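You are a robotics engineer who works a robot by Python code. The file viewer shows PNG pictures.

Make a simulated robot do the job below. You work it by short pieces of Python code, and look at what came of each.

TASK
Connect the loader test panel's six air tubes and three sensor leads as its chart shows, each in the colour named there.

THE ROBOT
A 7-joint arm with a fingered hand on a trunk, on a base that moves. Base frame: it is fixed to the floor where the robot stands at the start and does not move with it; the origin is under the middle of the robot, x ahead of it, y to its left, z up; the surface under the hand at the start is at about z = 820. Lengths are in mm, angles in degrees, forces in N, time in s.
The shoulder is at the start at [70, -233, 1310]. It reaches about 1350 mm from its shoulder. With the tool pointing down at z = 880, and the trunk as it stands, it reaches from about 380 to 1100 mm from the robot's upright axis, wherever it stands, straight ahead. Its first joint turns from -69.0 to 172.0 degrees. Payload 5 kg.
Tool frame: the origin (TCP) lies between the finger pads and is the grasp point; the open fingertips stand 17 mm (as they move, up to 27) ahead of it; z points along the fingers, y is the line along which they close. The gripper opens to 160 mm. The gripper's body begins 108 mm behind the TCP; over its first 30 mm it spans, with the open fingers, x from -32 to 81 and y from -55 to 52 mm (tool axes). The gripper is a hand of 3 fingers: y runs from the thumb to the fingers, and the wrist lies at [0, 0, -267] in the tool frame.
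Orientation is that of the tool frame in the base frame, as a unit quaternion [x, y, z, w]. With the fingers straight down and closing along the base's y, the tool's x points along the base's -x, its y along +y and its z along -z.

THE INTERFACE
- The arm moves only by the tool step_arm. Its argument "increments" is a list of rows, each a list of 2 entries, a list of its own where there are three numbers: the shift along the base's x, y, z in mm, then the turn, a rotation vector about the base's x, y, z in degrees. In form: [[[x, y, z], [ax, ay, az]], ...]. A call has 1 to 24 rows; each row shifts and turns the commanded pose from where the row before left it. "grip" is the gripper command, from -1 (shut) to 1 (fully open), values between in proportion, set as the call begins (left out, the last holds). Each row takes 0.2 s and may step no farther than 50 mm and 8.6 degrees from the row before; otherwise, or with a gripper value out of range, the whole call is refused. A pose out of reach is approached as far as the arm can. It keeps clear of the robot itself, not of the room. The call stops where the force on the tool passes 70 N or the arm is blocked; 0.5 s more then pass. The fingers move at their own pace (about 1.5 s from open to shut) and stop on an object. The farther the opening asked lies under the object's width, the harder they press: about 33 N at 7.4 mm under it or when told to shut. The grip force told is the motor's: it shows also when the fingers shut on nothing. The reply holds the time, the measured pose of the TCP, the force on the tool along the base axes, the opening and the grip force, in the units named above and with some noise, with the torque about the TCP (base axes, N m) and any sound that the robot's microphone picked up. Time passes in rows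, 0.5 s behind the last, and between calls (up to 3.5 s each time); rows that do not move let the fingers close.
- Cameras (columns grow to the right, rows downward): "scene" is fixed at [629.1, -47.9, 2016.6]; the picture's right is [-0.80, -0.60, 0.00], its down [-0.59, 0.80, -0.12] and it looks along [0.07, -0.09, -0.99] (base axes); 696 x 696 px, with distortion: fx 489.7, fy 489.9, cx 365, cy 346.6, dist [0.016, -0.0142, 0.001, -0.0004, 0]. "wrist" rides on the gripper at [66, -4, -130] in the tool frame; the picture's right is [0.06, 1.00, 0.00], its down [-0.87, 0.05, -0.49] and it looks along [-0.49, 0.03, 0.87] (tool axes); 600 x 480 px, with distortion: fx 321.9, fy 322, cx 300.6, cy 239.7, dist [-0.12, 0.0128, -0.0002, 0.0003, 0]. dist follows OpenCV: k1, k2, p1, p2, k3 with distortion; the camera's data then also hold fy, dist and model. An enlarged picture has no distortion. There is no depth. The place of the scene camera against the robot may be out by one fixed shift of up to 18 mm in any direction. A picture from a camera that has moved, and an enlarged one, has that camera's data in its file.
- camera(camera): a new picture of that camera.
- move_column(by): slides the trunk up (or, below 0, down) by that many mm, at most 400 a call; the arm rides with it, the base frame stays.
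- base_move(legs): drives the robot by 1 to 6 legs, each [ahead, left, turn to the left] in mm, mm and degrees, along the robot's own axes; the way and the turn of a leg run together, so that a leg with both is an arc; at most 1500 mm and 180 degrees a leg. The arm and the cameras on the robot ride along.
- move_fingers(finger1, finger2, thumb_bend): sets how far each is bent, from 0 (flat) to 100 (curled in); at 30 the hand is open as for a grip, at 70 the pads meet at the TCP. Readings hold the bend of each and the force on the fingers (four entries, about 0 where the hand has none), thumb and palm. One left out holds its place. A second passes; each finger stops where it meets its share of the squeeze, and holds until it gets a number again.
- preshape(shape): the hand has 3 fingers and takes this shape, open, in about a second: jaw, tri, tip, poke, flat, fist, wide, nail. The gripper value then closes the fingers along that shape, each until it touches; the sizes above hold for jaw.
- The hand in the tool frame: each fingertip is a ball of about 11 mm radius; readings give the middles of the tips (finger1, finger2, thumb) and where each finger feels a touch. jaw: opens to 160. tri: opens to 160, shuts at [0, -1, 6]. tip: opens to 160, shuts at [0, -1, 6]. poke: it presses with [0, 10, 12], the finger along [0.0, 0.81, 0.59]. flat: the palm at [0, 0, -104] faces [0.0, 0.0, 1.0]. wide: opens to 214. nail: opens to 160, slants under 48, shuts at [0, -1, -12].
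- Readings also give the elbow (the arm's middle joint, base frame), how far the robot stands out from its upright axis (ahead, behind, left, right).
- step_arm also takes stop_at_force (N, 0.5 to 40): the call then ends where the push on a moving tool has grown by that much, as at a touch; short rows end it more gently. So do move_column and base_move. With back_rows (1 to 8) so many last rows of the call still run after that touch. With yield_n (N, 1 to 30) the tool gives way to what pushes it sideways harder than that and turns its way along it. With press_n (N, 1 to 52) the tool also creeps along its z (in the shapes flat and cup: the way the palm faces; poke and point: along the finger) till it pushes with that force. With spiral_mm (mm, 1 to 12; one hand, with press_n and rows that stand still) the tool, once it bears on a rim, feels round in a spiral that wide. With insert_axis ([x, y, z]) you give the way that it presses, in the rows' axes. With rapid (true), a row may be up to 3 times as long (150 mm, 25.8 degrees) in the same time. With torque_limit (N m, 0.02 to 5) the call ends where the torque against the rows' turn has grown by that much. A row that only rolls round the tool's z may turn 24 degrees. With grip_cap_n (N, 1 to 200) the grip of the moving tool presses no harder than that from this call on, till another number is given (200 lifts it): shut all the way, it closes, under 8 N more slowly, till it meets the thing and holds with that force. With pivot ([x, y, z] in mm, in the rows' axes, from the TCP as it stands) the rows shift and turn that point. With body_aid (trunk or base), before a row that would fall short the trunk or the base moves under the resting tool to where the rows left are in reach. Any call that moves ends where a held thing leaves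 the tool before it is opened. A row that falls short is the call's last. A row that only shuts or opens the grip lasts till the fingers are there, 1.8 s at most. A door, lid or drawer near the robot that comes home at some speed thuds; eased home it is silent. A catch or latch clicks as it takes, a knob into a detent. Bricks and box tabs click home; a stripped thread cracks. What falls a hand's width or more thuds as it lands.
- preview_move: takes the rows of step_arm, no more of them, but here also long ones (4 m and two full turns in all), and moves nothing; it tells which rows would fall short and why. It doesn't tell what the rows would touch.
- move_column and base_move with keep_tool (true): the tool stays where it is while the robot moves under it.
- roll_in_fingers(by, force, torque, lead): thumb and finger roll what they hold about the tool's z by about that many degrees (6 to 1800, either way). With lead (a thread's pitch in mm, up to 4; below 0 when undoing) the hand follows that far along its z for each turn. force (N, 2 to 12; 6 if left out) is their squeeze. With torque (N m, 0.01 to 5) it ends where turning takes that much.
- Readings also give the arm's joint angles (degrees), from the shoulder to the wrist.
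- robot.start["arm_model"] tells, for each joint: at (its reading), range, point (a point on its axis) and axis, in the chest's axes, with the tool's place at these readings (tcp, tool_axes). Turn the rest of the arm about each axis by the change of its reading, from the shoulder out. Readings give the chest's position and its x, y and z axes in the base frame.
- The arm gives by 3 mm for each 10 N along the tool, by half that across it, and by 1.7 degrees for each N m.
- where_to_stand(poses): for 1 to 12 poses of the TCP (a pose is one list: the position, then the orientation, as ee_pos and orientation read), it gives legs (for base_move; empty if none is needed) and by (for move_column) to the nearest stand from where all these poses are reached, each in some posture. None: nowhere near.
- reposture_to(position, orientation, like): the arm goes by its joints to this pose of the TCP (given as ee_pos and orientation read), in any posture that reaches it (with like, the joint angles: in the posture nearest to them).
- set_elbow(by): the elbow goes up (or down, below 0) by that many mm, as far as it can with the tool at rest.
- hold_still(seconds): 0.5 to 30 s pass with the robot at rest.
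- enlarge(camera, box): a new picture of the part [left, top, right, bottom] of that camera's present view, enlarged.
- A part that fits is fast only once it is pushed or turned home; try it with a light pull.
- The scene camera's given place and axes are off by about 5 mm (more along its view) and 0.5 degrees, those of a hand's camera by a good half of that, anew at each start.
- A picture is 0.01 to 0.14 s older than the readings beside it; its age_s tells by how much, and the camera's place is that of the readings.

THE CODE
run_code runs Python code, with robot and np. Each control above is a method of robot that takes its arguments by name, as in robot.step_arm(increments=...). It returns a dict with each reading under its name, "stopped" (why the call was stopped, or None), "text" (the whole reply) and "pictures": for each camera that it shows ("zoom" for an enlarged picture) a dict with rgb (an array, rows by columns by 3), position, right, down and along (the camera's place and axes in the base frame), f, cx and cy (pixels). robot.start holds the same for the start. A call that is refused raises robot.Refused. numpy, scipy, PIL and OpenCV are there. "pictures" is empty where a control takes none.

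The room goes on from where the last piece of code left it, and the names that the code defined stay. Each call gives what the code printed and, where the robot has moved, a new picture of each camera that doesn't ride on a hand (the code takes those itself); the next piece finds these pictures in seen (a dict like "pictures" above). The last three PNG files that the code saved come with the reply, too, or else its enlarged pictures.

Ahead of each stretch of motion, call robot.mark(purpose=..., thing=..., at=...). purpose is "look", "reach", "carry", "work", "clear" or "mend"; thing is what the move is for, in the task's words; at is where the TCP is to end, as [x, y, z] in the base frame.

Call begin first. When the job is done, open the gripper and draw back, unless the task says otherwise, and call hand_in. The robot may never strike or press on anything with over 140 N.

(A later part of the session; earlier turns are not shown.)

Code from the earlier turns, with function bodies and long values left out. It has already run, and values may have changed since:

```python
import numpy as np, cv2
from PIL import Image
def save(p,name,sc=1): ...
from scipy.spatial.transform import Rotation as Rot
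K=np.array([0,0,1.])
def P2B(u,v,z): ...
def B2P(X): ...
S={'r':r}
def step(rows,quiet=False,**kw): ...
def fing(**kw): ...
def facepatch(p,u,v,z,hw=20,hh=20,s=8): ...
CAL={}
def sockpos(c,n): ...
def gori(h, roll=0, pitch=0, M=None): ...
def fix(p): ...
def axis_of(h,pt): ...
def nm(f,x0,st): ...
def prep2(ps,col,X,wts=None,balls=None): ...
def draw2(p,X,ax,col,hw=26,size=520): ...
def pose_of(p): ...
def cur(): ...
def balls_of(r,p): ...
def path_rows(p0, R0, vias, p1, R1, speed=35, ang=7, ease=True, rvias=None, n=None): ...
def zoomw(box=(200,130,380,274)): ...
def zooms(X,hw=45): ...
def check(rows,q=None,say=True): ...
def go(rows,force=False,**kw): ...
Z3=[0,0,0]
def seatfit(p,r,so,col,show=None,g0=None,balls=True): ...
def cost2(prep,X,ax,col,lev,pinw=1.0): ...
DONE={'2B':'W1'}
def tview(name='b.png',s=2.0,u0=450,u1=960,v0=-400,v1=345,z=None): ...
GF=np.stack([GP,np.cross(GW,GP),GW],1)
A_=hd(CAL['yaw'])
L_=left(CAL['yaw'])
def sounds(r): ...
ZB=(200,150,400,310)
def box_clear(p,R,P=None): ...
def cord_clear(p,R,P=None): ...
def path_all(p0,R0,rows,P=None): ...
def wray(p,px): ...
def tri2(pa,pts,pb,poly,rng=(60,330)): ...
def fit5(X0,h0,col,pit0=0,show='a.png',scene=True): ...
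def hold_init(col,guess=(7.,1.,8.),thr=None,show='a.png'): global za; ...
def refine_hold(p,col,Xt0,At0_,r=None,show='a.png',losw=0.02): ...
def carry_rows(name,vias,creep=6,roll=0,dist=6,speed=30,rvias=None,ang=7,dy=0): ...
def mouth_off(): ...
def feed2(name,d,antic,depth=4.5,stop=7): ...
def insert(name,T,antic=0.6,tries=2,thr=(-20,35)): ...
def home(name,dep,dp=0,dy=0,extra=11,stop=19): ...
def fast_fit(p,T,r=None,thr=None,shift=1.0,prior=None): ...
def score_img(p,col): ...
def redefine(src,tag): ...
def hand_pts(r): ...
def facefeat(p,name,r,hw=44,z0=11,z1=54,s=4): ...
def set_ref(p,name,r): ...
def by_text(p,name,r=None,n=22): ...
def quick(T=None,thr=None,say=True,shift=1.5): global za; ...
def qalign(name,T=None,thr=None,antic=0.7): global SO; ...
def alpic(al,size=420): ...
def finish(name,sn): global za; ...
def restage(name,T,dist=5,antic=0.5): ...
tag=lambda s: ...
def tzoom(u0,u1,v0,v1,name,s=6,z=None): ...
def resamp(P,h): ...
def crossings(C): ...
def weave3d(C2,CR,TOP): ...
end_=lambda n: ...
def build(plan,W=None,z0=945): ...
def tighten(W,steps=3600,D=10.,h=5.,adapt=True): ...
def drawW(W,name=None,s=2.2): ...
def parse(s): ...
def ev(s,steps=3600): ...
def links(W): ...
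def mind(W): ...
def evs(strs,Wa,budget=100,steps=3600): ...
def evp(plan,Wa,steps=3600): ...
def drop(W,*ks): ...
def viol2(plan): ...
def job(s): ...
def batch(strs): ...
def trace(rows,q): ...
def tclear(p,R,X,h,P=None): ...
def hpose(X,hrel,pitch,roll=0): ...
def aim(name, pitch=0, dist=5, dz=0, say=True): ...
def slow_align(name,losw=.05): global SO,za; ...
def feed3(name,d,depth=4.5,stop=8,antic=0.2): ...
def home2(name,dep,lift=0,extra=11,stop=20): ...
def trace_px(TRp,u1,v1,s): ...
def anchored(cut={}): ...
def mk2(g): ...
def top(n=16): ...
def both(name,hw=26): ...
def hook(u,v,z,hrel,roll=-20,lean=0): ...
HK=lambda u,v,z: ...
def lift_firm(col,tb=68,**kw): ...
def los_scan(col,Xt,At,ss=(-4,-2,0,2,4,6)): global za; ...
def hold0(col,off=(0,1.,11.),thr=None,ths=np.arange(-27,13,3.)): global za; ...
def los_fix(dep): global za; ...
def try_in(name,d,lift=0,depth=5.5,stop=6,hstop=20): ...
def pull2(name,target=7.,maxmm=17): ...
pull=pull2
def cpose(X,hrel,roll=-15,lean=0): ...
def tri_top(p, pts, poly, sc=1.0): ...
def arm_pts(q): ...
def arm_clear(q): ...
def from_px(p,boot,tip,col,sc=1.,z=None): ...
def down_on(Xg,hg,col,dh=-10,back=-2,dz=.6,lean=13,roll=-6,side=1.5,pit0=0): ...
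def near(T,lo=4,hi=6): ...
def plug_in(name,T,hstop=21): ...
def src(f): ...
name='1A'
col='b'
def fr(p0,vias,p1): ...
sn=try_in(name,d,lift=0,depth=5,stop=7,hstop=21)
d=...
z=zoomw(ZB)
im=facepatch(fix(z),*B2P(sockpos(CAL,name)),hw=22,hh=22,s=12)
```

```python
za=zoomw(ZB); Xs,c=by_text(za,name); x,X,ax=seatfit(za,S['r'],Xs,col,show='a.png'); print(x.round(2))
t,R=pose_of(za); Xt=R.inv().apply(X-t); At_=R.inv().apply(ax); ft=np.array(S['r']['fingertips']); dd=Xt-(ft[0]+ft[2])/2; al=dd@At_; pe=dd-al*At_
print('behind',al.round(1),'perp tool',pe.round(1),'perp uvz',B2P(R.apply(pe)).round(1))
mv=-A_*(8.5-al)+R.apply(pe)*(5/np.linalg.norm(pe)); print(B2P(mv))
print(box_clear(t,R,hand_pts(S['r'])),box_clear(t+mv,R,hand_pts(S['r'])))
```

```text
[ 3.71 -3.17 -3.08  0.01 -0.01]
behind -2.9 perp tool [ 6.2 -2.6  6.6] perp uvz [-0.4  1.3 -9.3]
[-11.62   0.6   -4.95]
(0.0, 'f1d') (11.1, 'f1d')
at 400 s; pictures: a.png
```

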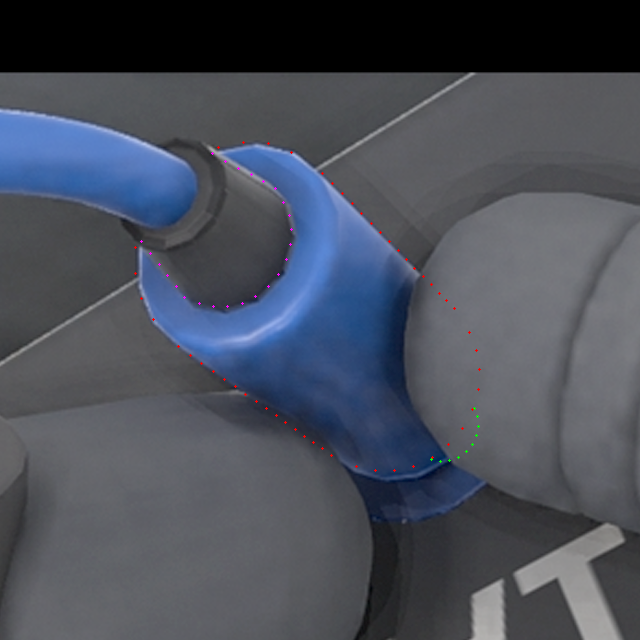

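```python
mv=-A_*10.5-K*4.5+L_*1.2
robot.mark(purpose='mend',thing='blue tube plug in 1A, not yet home',at=(cur()[0]+mv).tolist())
r=fing(finger1=71,thumb_bend=56)
if max(r['finger forces'][0],r['finger forces'][4])<6:
    r=step([[(-A_*6+L_*.6).tolist(),Z3],[(mv+A_*6-L_*.6).tolist(),Z3]]); print(r['finger forces'])
save(zoomw(ZB),'a.png')
```

```text
t 401.5 bend [71.0, 100.0, 57.0] tips [[14.9, 8.8, 4.2], [-14.9, -25.5, -52.4], [0.0, -30.4, -1.7]] ff [3.0, 0.0, 0.1, 0.0, 0.1, 0.0] gf 1.8 F(uvz) [-2.87 -1.22 -1.  ] stop None
t 402.8 P [892.7  195.28 884.4 ] F(uvz) [-0.25  0.45  0.  ] M [0.0, -0.01, 0.06] open 26.6 gf 0.1 J [21.7, 96.8, -76.4, 98.9, -30.2, -43.6, 116.5] stop: None
[0.1, 0.0, 0.2, 0.0, 0.1, 0.0]
at 403 s; pictures: scene, a.png
```

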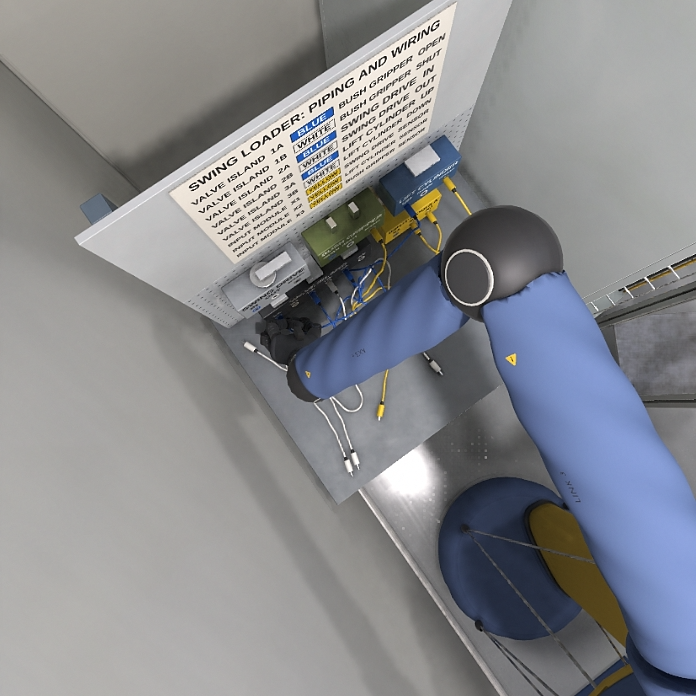

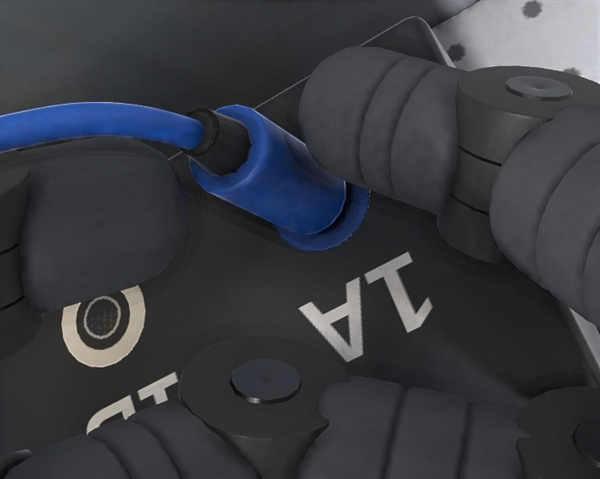

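```python
za=zoomw(ZB); Xs,c=by_text(za,name); x,X,ax=seatfit(za,S['r'],Xs,col,show='a.png'); print(c,x.round(2))
t,R=pose_of(za); Xt=R.inv().apply(Xs-A_*(14+x[0])-t); At_=R.inv().apply(A_)
for nm_,tp_ in [('f71',[14.9,8.8,4.2]),('f73',[15,5,1]),('t57',[0,-30.4,-1.7]),('t59',[0,-25,-3.]),('t61',[0,-20,-4.5]),('t63',[0,-16,-4])]:
    dd=np.array(tp_)-Xt; al=dd@At_; pe=dd-al*At_; print(nm_,'along',al.round(1),'dist',np.linalg.norm(pe).round(1),B2P(R.apply(pe)).round(1))
```

```text
0.9526305794715881 [ 7.09  1.29 -3.25 -0.29  0.15]
f71 along 0.3 dist 16.7 [-0.1 16.5  2.4]
f73 along -3.6 dist 14.0 [-0.1 13.6  3.3]
t57 along -12.0 dist 23.9 [  0.1 -23.9   0.4]
t59 along -10.5 dist 19.8 [  0.1 -19.5   3.4]
t61 along -9.3 dist 16.6 [  0.1 -15.4   6.4]
t63 along -7.3 dist 14.3 [  0.1 -12.1   7.5]
at 406 s; pictures: a.png
```

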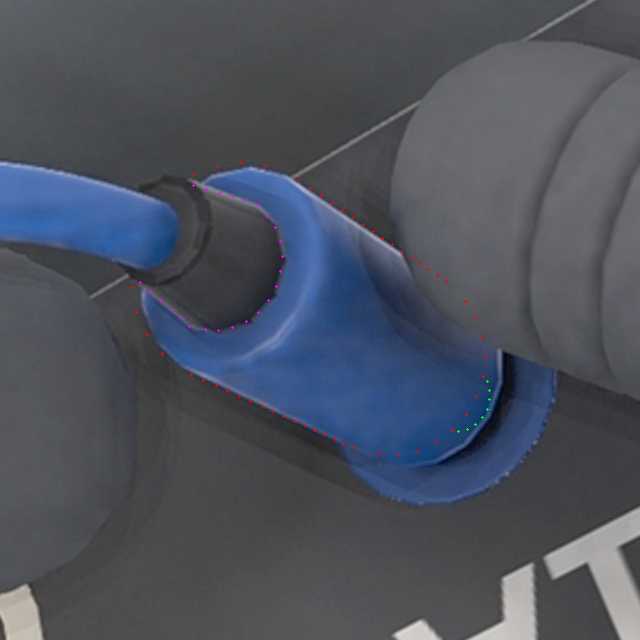

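```python
f=fix(za); pr_=prep2([f],col,Xs-A_*16,balls=[balls_of(S['r'],za)]); y0=CAL['yaw']; out=[]
zs=fix(zooms(Xs-A_*20,14))
for g in (0,1.5,3,4.5,6):
    def cf(x,lev):
        ax=axis_of(y0+x[0],x[1]); return cost2(pr_,Xs+x[2]*L_+x[3]*K-ax*(14+g),ax,col,lev,0)+0.01*(x[2]**2+x[3]**2)/.6**2
    x=nm(lambda x:cf(x,1),[5,0,0,0],[2,2,.3,.3]); x=nm(lambda x:cf(x,2),x,[1,1,.2,.2]); print(g,x.round(1),round(cf(x,2),3))
    ax=axis_of(y0+x[0],x[1]); X=Xs+x[2]*L_+x[3]*K-ax*(14+g)
    if g in (1.5,4.5): out.append(np.vstack([draw2(f,X,ax,col,hw=22,size=500),draw2(zs,X,ax,col,hw=34,size=500)]))
Image.fromarray(np.hstack(out)).save('a.png')
```

```text
0 [ 5.5  3.1 -0.9 -0.1] -0.224
1.5 [ 4.7  2.5 -0.5  0.5] -0.26
3 [ 3.8 -1.4 -0.5 -0.9] -0.234
4.5 [ 3.2 -2.  -0.1 -0.4] -0.269
6 [ 1.2 -2.8 -0.7 -0.1] -0.298
at 410 s; pictures: a.png
```

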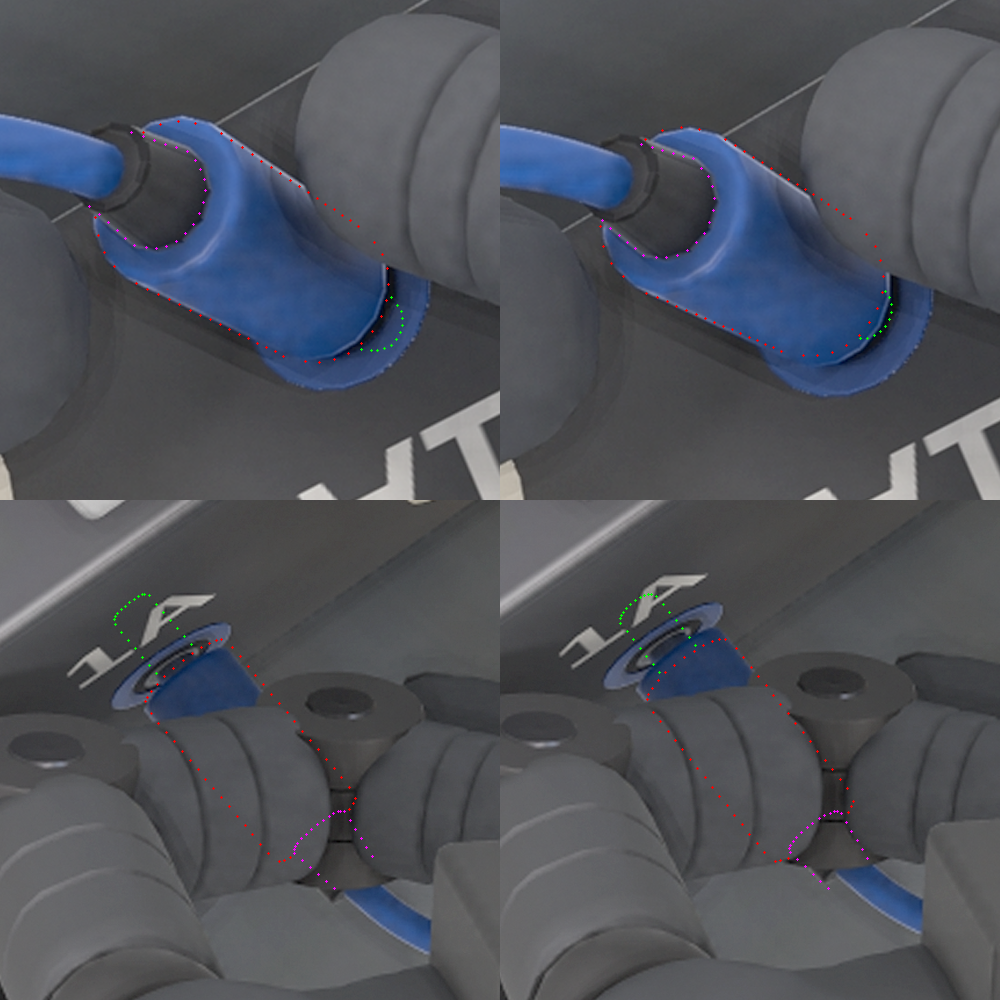

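```python
t,R=cur(); Rn=Rot.from_rotvec(K*np.radians(9))*R; Xc=Xs-A_*17
f72=np.array([15,7.5,2.5]); t60=np.array([0,-23,-3.5]); mid=(f72+t60)/2
pn=Xc-A_*7+K*3-Rn.apply(mid); print('move',B2P(pn-t).round(1),[B2P(pn+Rn.apply(q)-Xc).round(1) for q in (f72,t60)],box_clear(pn,Rn,hand_pts(S['r'])))
rv=K*9
robot.mark(purpose='work',thing='blue tube plug into 1A',at=(pn+A_*4).tolist())
r=step([[((pn-t)/2).tolist(),(rv/2).tolist()]]*2); print(r['finger forces'])
r=fing(finger1=78,thumb_bend=60)
save(zoomw(ZB),'a.png')
```

```text
move [ 2.4  2.4 -0.8] [array([-5.5, 17.1,  2.3]), array([ -8.5, -17.2,   3.7])] (14.3, 'f1d')
t 414.2 P [892.36 197.69 885.6 ] F(uvz) [0.04 0.22 0.8 ] M [0.0, -0.03, 0.01] open 26.8 gf 0.0 J [18.9, 98.9, -78.5, 100.0, -17.2, -41.2, 103.9] stop: None
[0.1, 0.1, 0.0, 0.1, 0.0, 0.1]
t 415.2 bend [74.0, 100.0, 59.0] tips [[14.9, 3.4, 0.1], [-14.9, -25.5, -52.4], [0.3, -24.2, -3.8]] ff [10.4, 0.0, 0.0, 0.0, 9.7, 0.1] gf 10.1 F(uvz) [ 2.61 -0.64  0.2 ] stop None
at 415 s; pictures: scene, a.png
```

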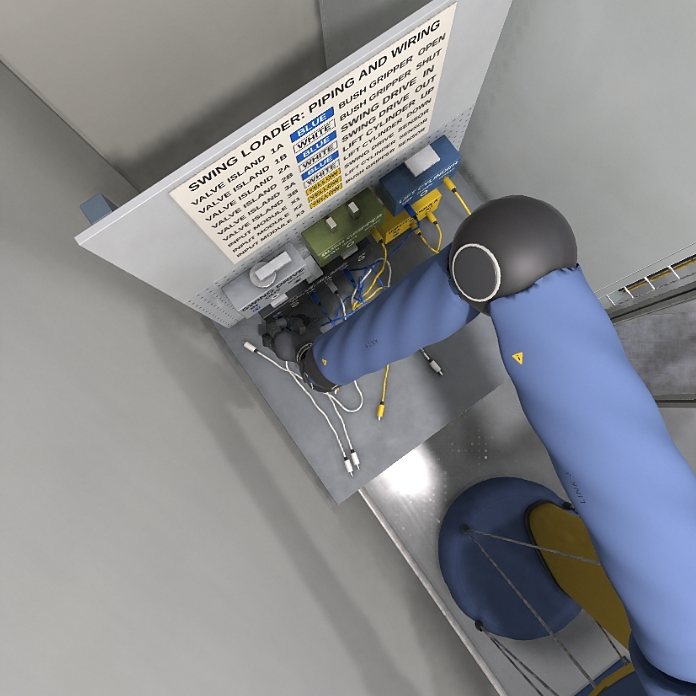

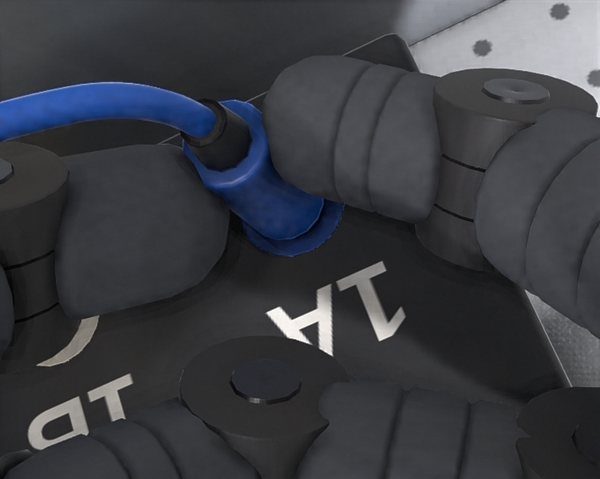

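```python
r=fing(thumb_bend=67)
za=zoomw(ZB); Xs,c=by_text(za,name); x,X,ax=seatfit(za,S['r'],Xs,col,show='a.png'); print(c,x.round(2),r['touch'])
```

```text
t 416.1 bend [73.0, 100.0, 65.0] tips [[14.9, 5.8, 1.6], [-14.9, -25.5, -52.4], [-0.2, -20.1, 0.0]] ff [11.7, 0.0, 0.0, 0.0, 18.3, 0.1] gf 14.3 F(uvz) [-5.58 -6.9   0.8 ] stop None
0.9295920133590698 [-6.73  5.83 14.61 -0.01  0.  ] [[12.0, -1.0, 2.5], None, [5.2, -11.7, 2.1]]
at 416 s; pictures: scene, a.png
```

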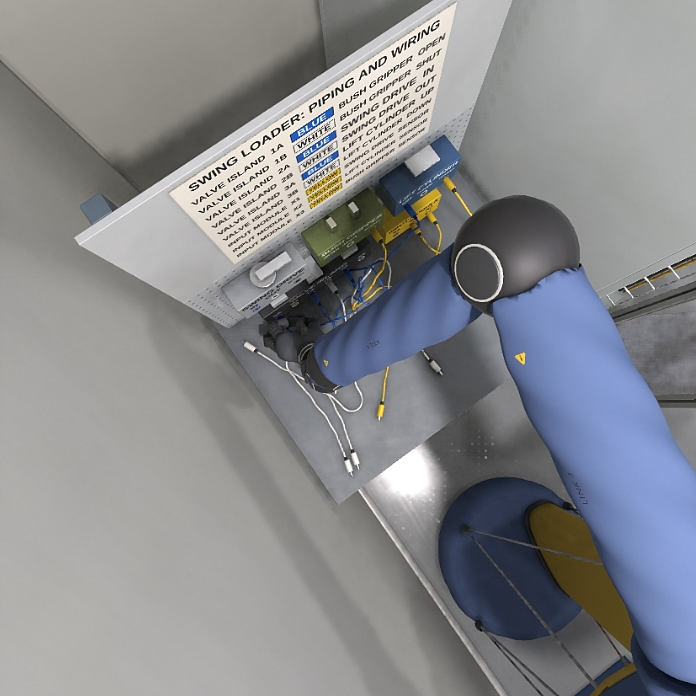

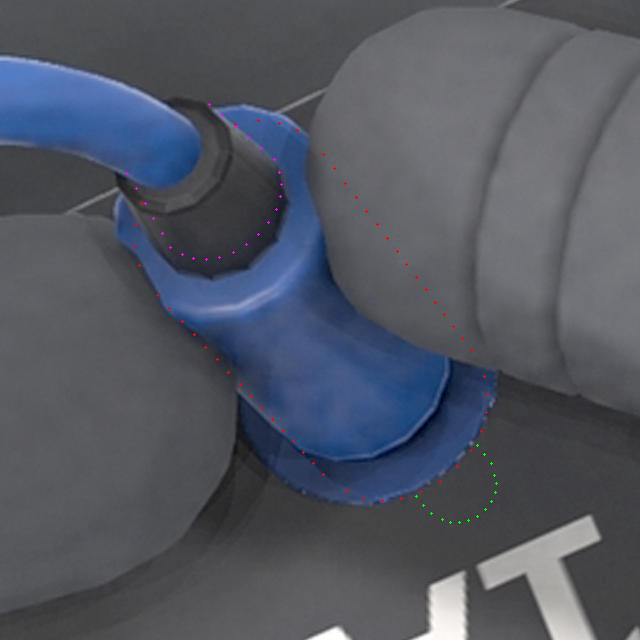

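```python
t0=cur()[0]
rows=[[(A_*1.0-L_*1.5).tolist(),Z3],[(A_*1.5-L_*1.0).tolist(),Z3]]+[[(A_*1.8).tolist(),Z3]]*4
r=step(rows,stop_at_force=16); mv=cur()[0]-t0; print(B2P(mv).round(1),sounds(r),r['finger forces'],r['fingertips'])
save(zoomw(ZB),'a.png')
```

```text
t 417.5 P [896.29 194.52 884.9 ] F(uvz) [-15.41  -2.66   1.3 ] M [0.04, 0.15, -0.06] open 14.4 gf 18.8 J [18.7, 98.9, -78.7, 99.3, -16.8, -40.2, 103.8] stop: None
[ 4.1 -1.5  0.3] ['heard: snap'] [17.7, 0.0, 0.0, 0.1, 20.6, 0.1] [[14.5, 5.0, 0.8], [-14.9, -25.5, -52.4], [-0.2, -20.1, 0.0]]
at 418 s; pictures: scene, a.png
```

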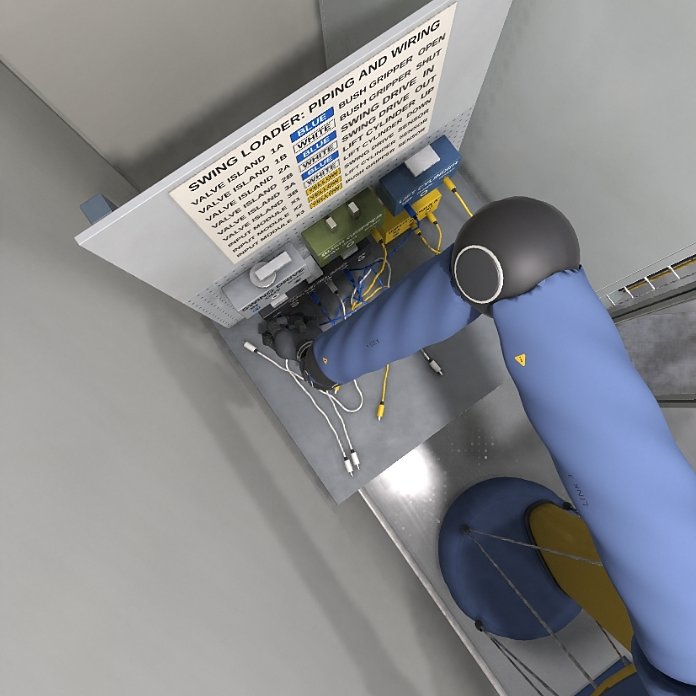

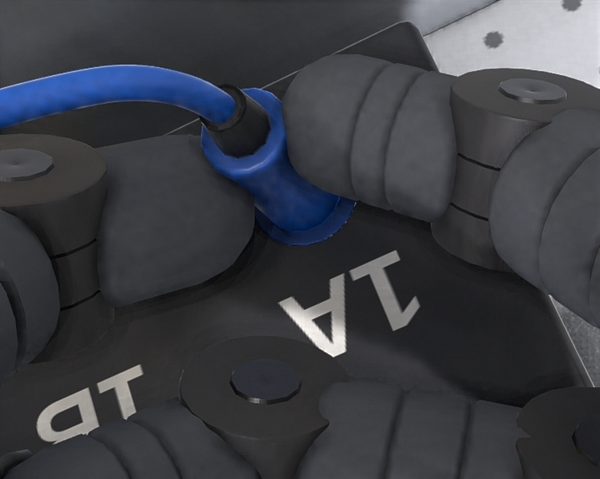

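```python
F=pull(name,target=7)
if F>4.5:
    DONE['1A']='B2'
    robot.mark(purpose='clear',thing='blue tube plug in 1A',at=(cur()[0]-A_*60+K*30).tolist())
    r=fing(finger1=65,thumb_bend=58)
save(robot.camera(camera='wrist')['pictures']['wrist'],'a.png'); tview('b.png')
```

```text
pull 11.7 mm -> 3.5 N [] ff [14.3, 0.1, 0.0, 0.0, 18.0, 0.0] None
at 419 s; pictures: scene, c.png, a.png, b.png
```

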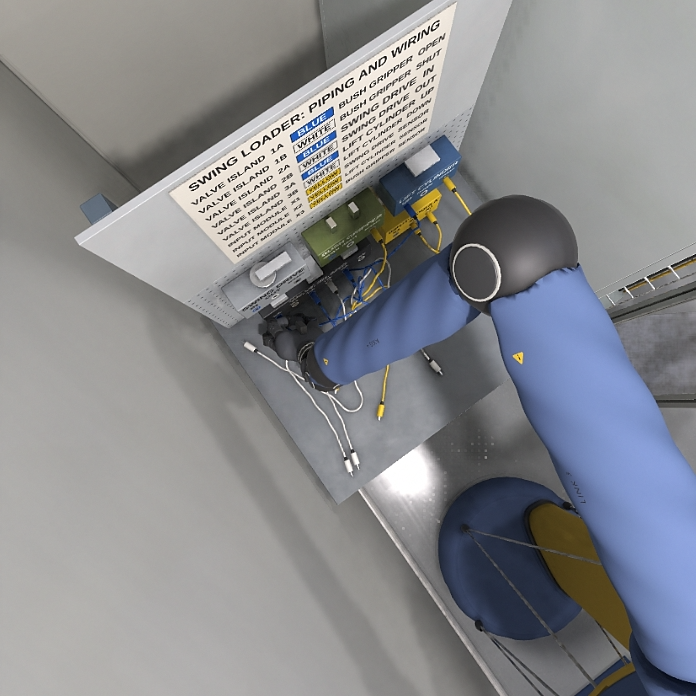

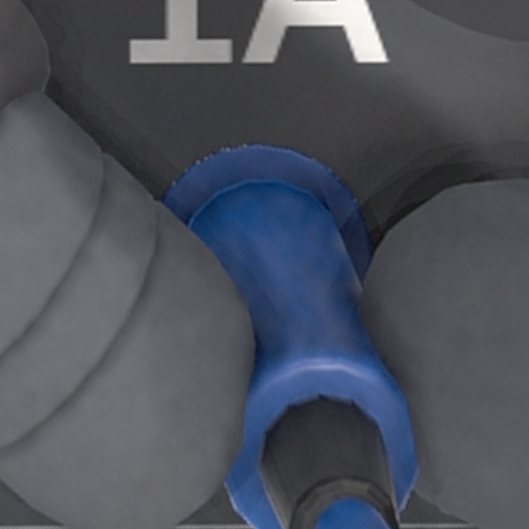

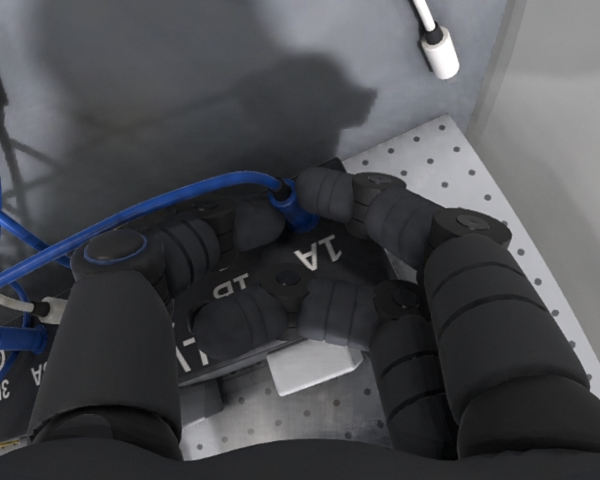

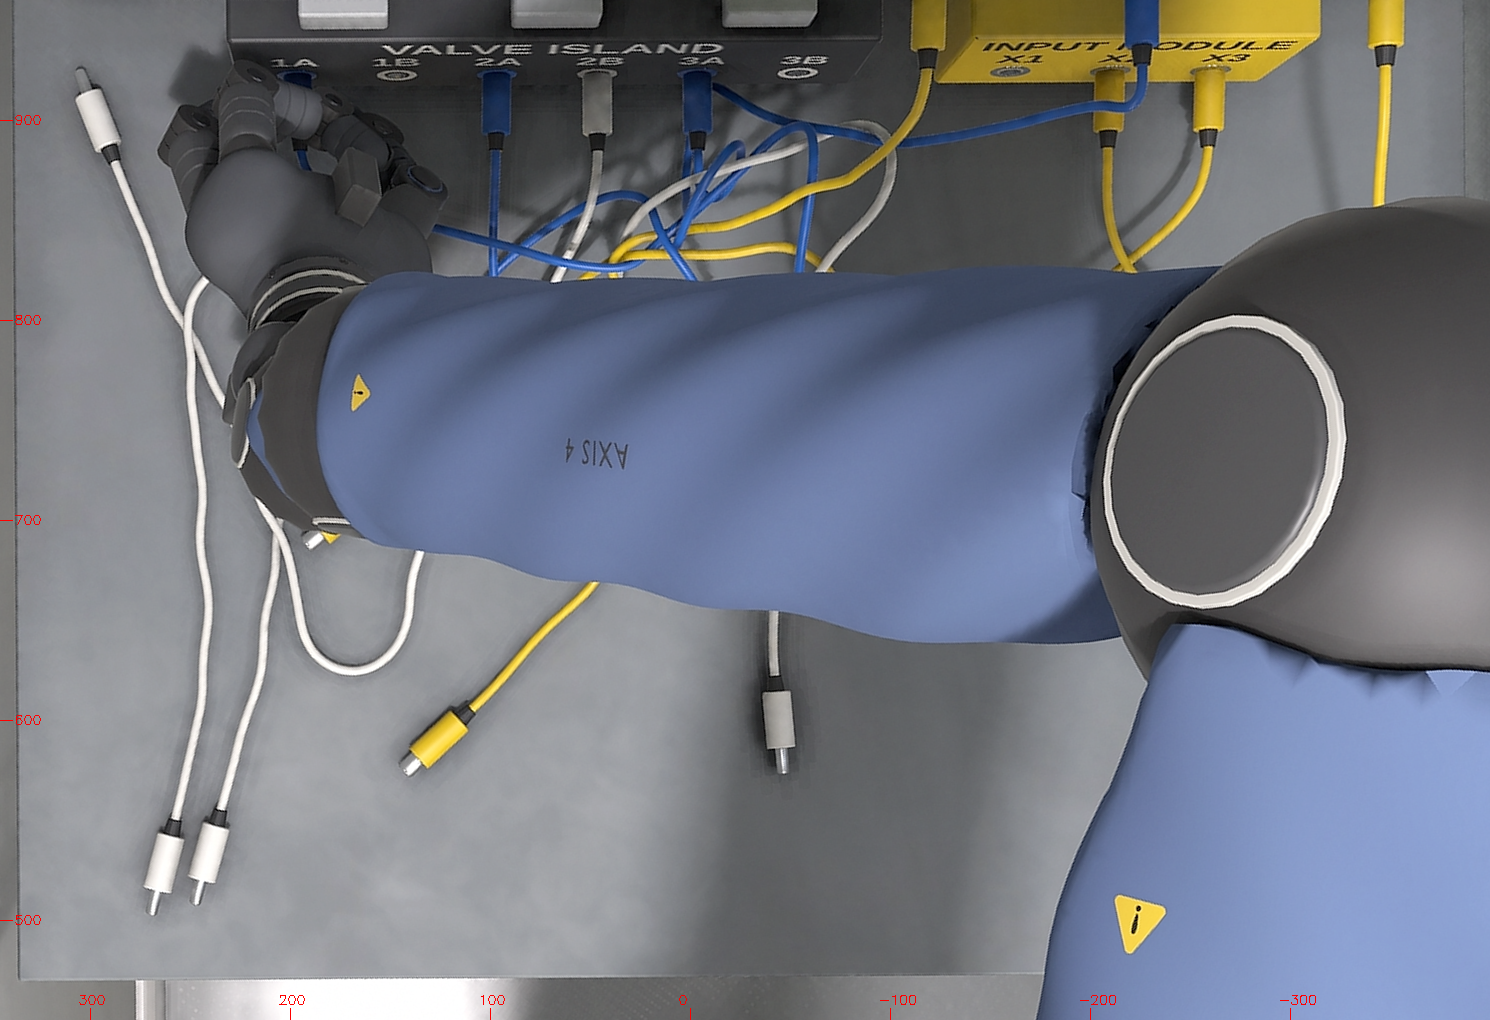

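```python
r=step([[(-A_*1.5).tolist(),Z3]]*2+[[Z3,Z3]]*2); print(sounds(r),r['finger forces'],B2P(r.get('mean force',r['contact_force'])))
z=zoomw(ZB); im=facepatch(fix(z),*B2P(sockpos(CAL,name)),hw=22,hh=22,s=12); Image.fromarray((255*(im/255.)**.7).astype(np.uint8)).save('c.png')
DONE['1A']='B2'
pl=P2B(770,-25,985); Rl=gori(20-17.5,-10,-8,GF)
robot.mark(purpose='clear',thing='blue tube plug in 1A',at=pl.tolist())
r=fing(finger1=65,thumb_bend=59)
p0,R0=cur()
rows=path_rows(p0,R0,[p0-A_*10+K*18,p0-A_*45+K*60,P2B(795,110,980)],pl,Rl,speed=42,ang=7,rvias=[(.15,R0)])
ok,q=check(rows); path_all(p0,R0,rows)
```

```text
t 419.7 P [892.83 193.85 884.4 ] F(uvz) [ 8.32 -2.1   0.6 ] M [-0.08, -0.03, -0.06] open 14.7 gf 14.1 J [18.5, 99.0, -78.7, 100.3, -16.5, -42.0, 103.9] stop: None
[] [12.9, 0.0, 0.0, 0.1, 16.4, 0.1] [ 9.31 -2.69  1.01]
t 421.0 bend [65.0, 100.0, 60.0] tips [[14.5, 20.7, 7.4], [-14.9, -25.5, -52.4], [0.3, -25.3, -2.3]] ff [0.0, 0.1, 0.1, 0.1, 0.4, 0.0] gf 0.2 F(uvz) [-0.11 -0.66 -1.  ] stop None
sim: rows 9 margin 26 clear 133 ok True end [  13.  120. -106.  114.   24.  -10.   72.] elbow [ 584. -107. 1733.]
0 [876. 196. 903.] box (25.7, 'f1tip') wall 108 tab 65 {'1A': (13.0, 'thtip')} {}
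1 [851. 197. 935.] box (51.6, 'f1tip') wall 108 tab 97 {} {}
2 [825. 180. 958.] box (77.0, 'f2m') wall 128 tab 120 {} {}
3 [808. 146. 973.] box (93.2, 'f2m') wall 164 tab 135 {} {}
4 [795. 109. 980.] box (99, None) wall 203 tab 143 {} {}
5 [783.  71. 983.] box (99, None) wall 244 tab 146 {} {}
6 [775.  31. 984.] box (99, None) wall 287 tab 148 {} {}
7 [771.  -9. 985.] box (99, None) wall 282 tab 149 {} {}
8 [770. -25. 985.] box (99, None) wall 266 tab 149 {} {}
at 421 s; pictures: scene, c.png
```

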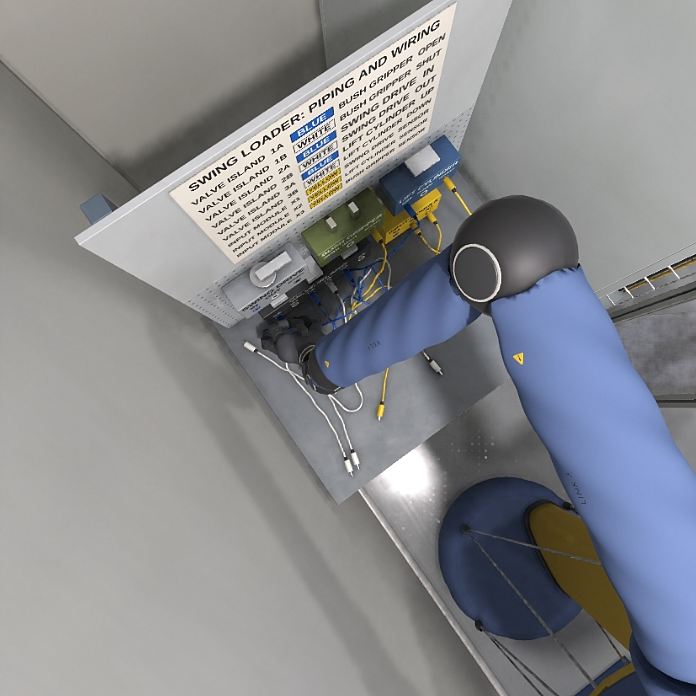

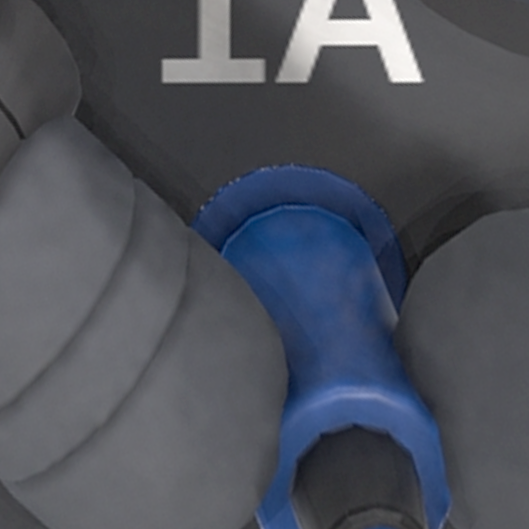

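```python
pl=P2B(700,-25,975); Rl=gori(22-17.5,-10,-8,GF)
robot.mark(purpose='look',thing='knot of tubes and leads',at=pl.tolist())
rows=path_rows(p0,R0,[p0-A_*10+K*18,p0-A_*45+K*60,P2B(765,105,975)],pl,Rl,speed=44,ang=7,rvias=[(.15,R0)])
r=go(rows)
tview('b.png'); pwA=robot.camera(camera='wrist')['pictures']['wrist']; save(pwA,'a.png'); tzoom(720,930,-160,170,'c.png',s=4.5)
```

```text
sim: rows 9 margin 22 clear 133 ok True end [  12.  119. -110.  121.   30.  -16.   65.] elbow [ 588. -103. 1726.]
t 424.0 P [699.84 -23.44 977.7 ] F(uvz) [1.01 0.11 0.3 ] M [-0.02, 0.06, 0.0] open 33.5 gf 0.1 J [13.7, 119.4, -110.1, 120.9, 28.2, -16.1, 65.3] stop: None
at 424 s; pictures: scene, b.png, a.png, c.png
```

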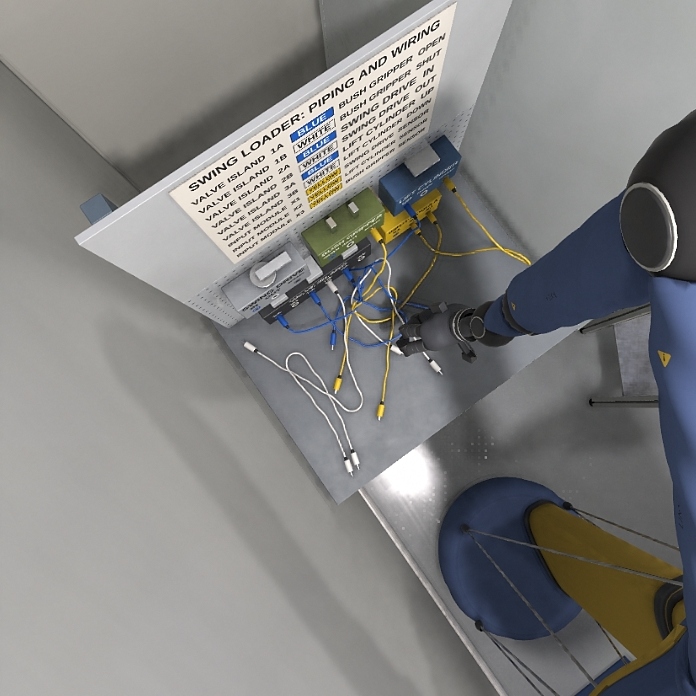

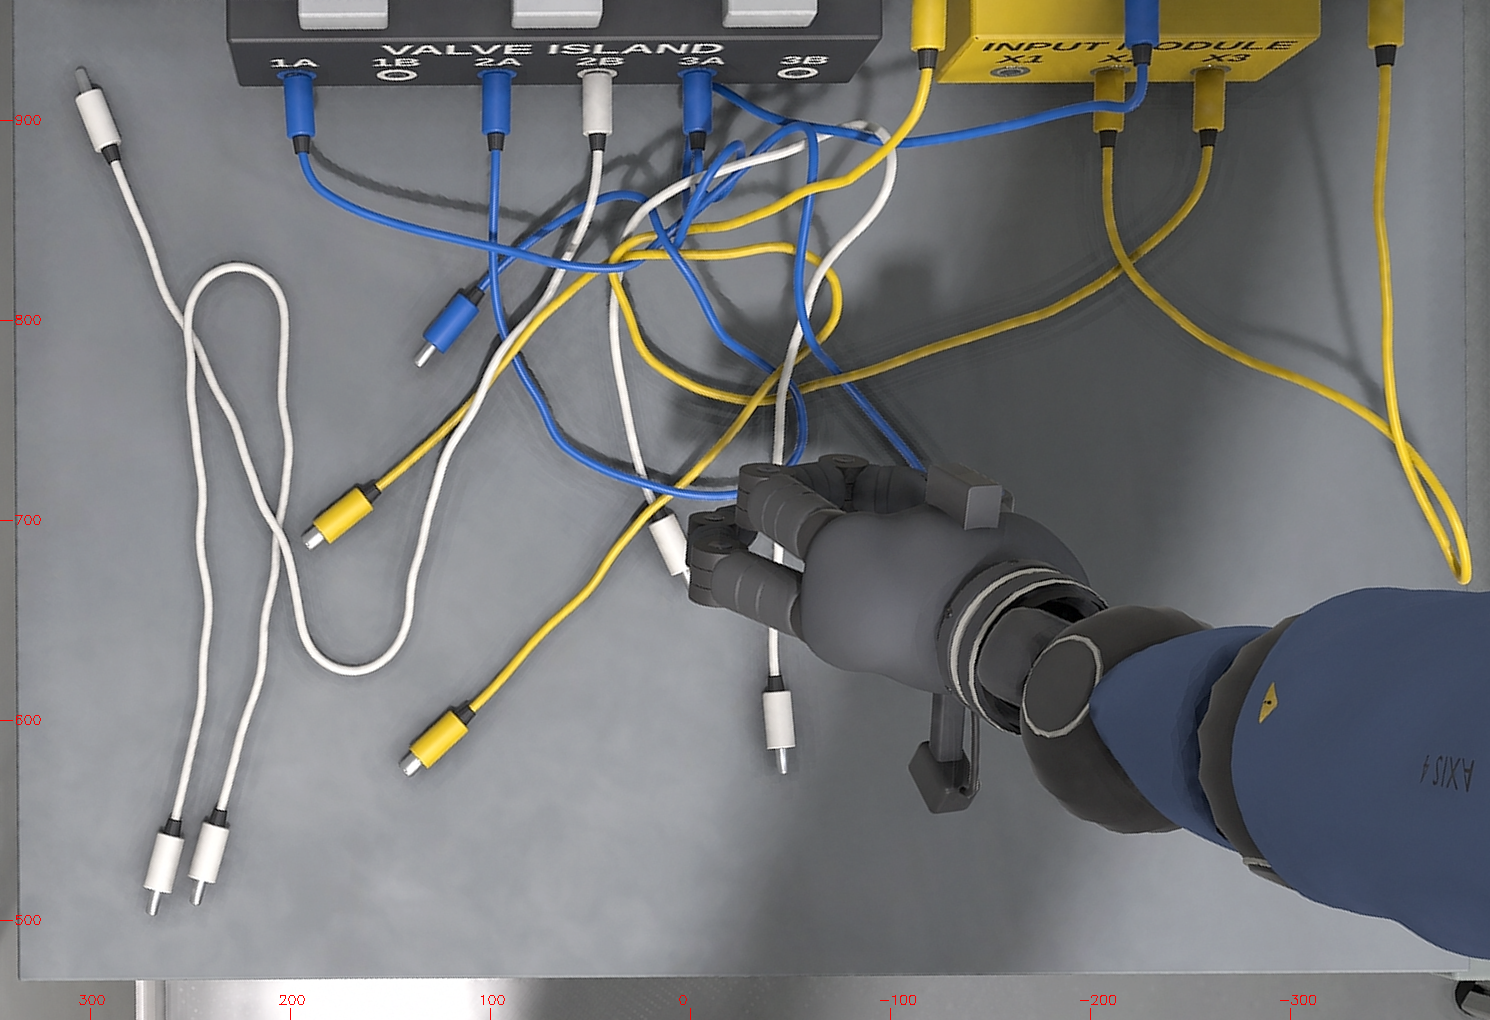

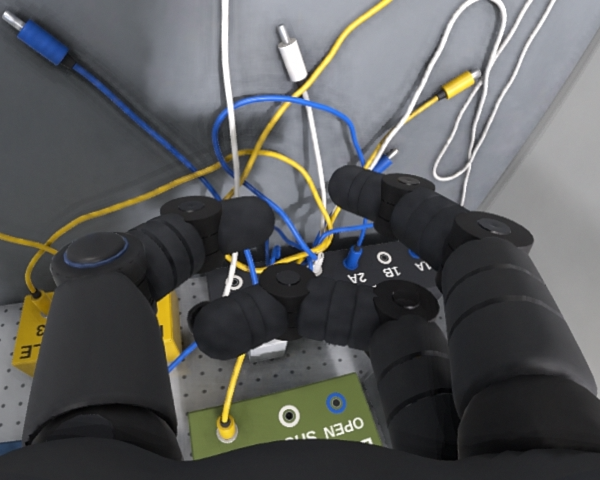

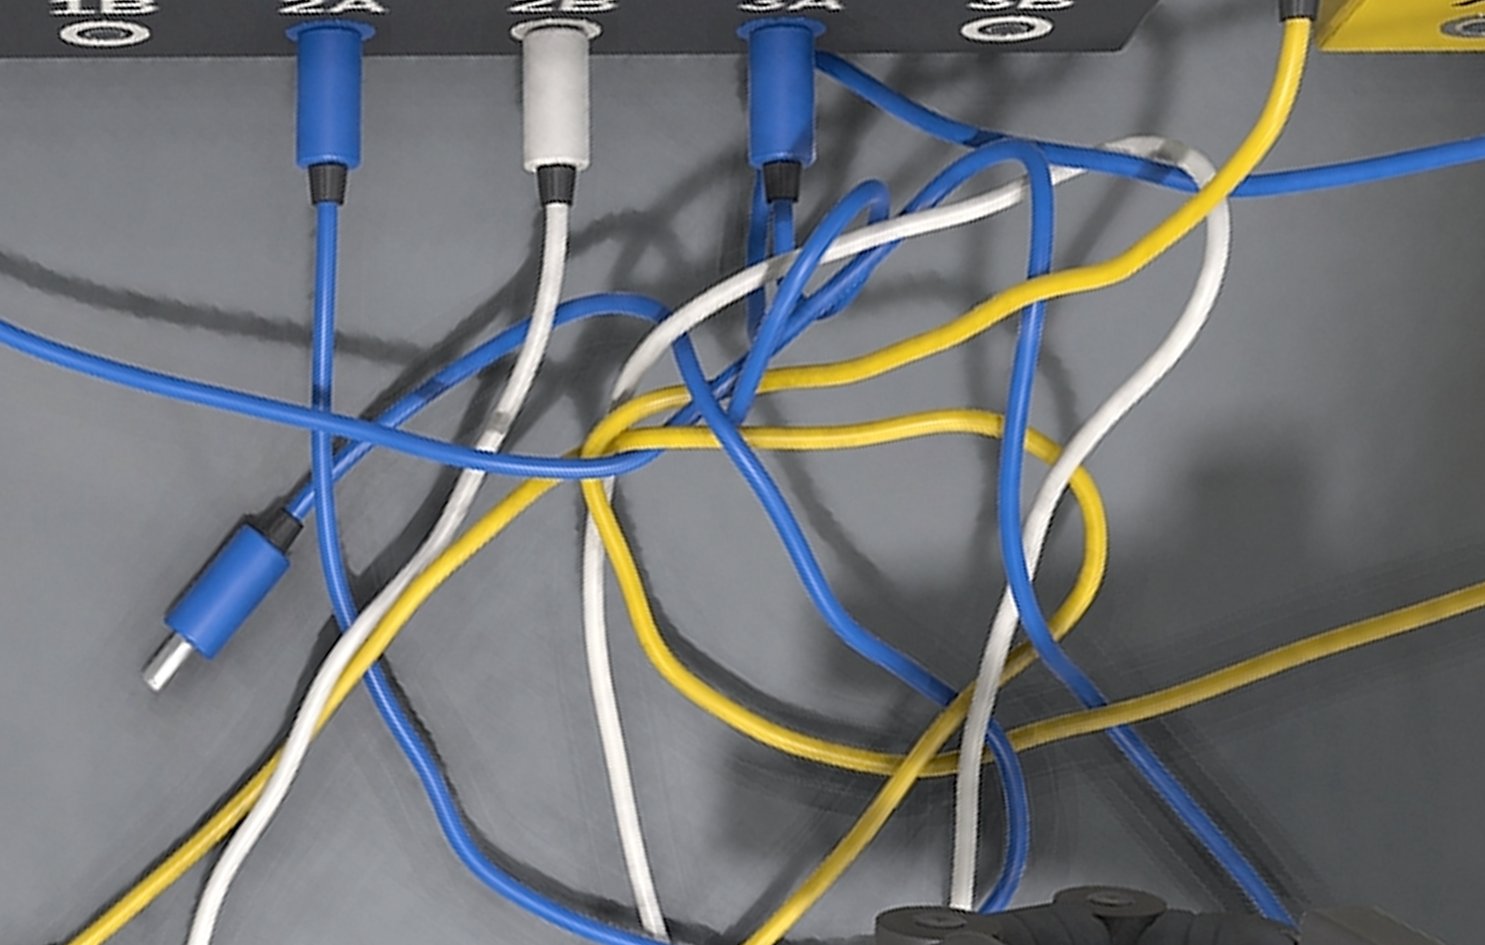

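```python
tzoom(790,920,-110,70,'a.png',s=8)
z=zoomw((150,90,400,290)); Image.fromarray(cv2.resize((255*(np.asarray(z['rgb'])/255.)**.75).astype(np.uint8),(1200,960))).save('b.png')
tzoom(650,800,-140,60,'c.png',s=6)
```

```text
at 424 s; pictures: a.png, b.png, c.png
```

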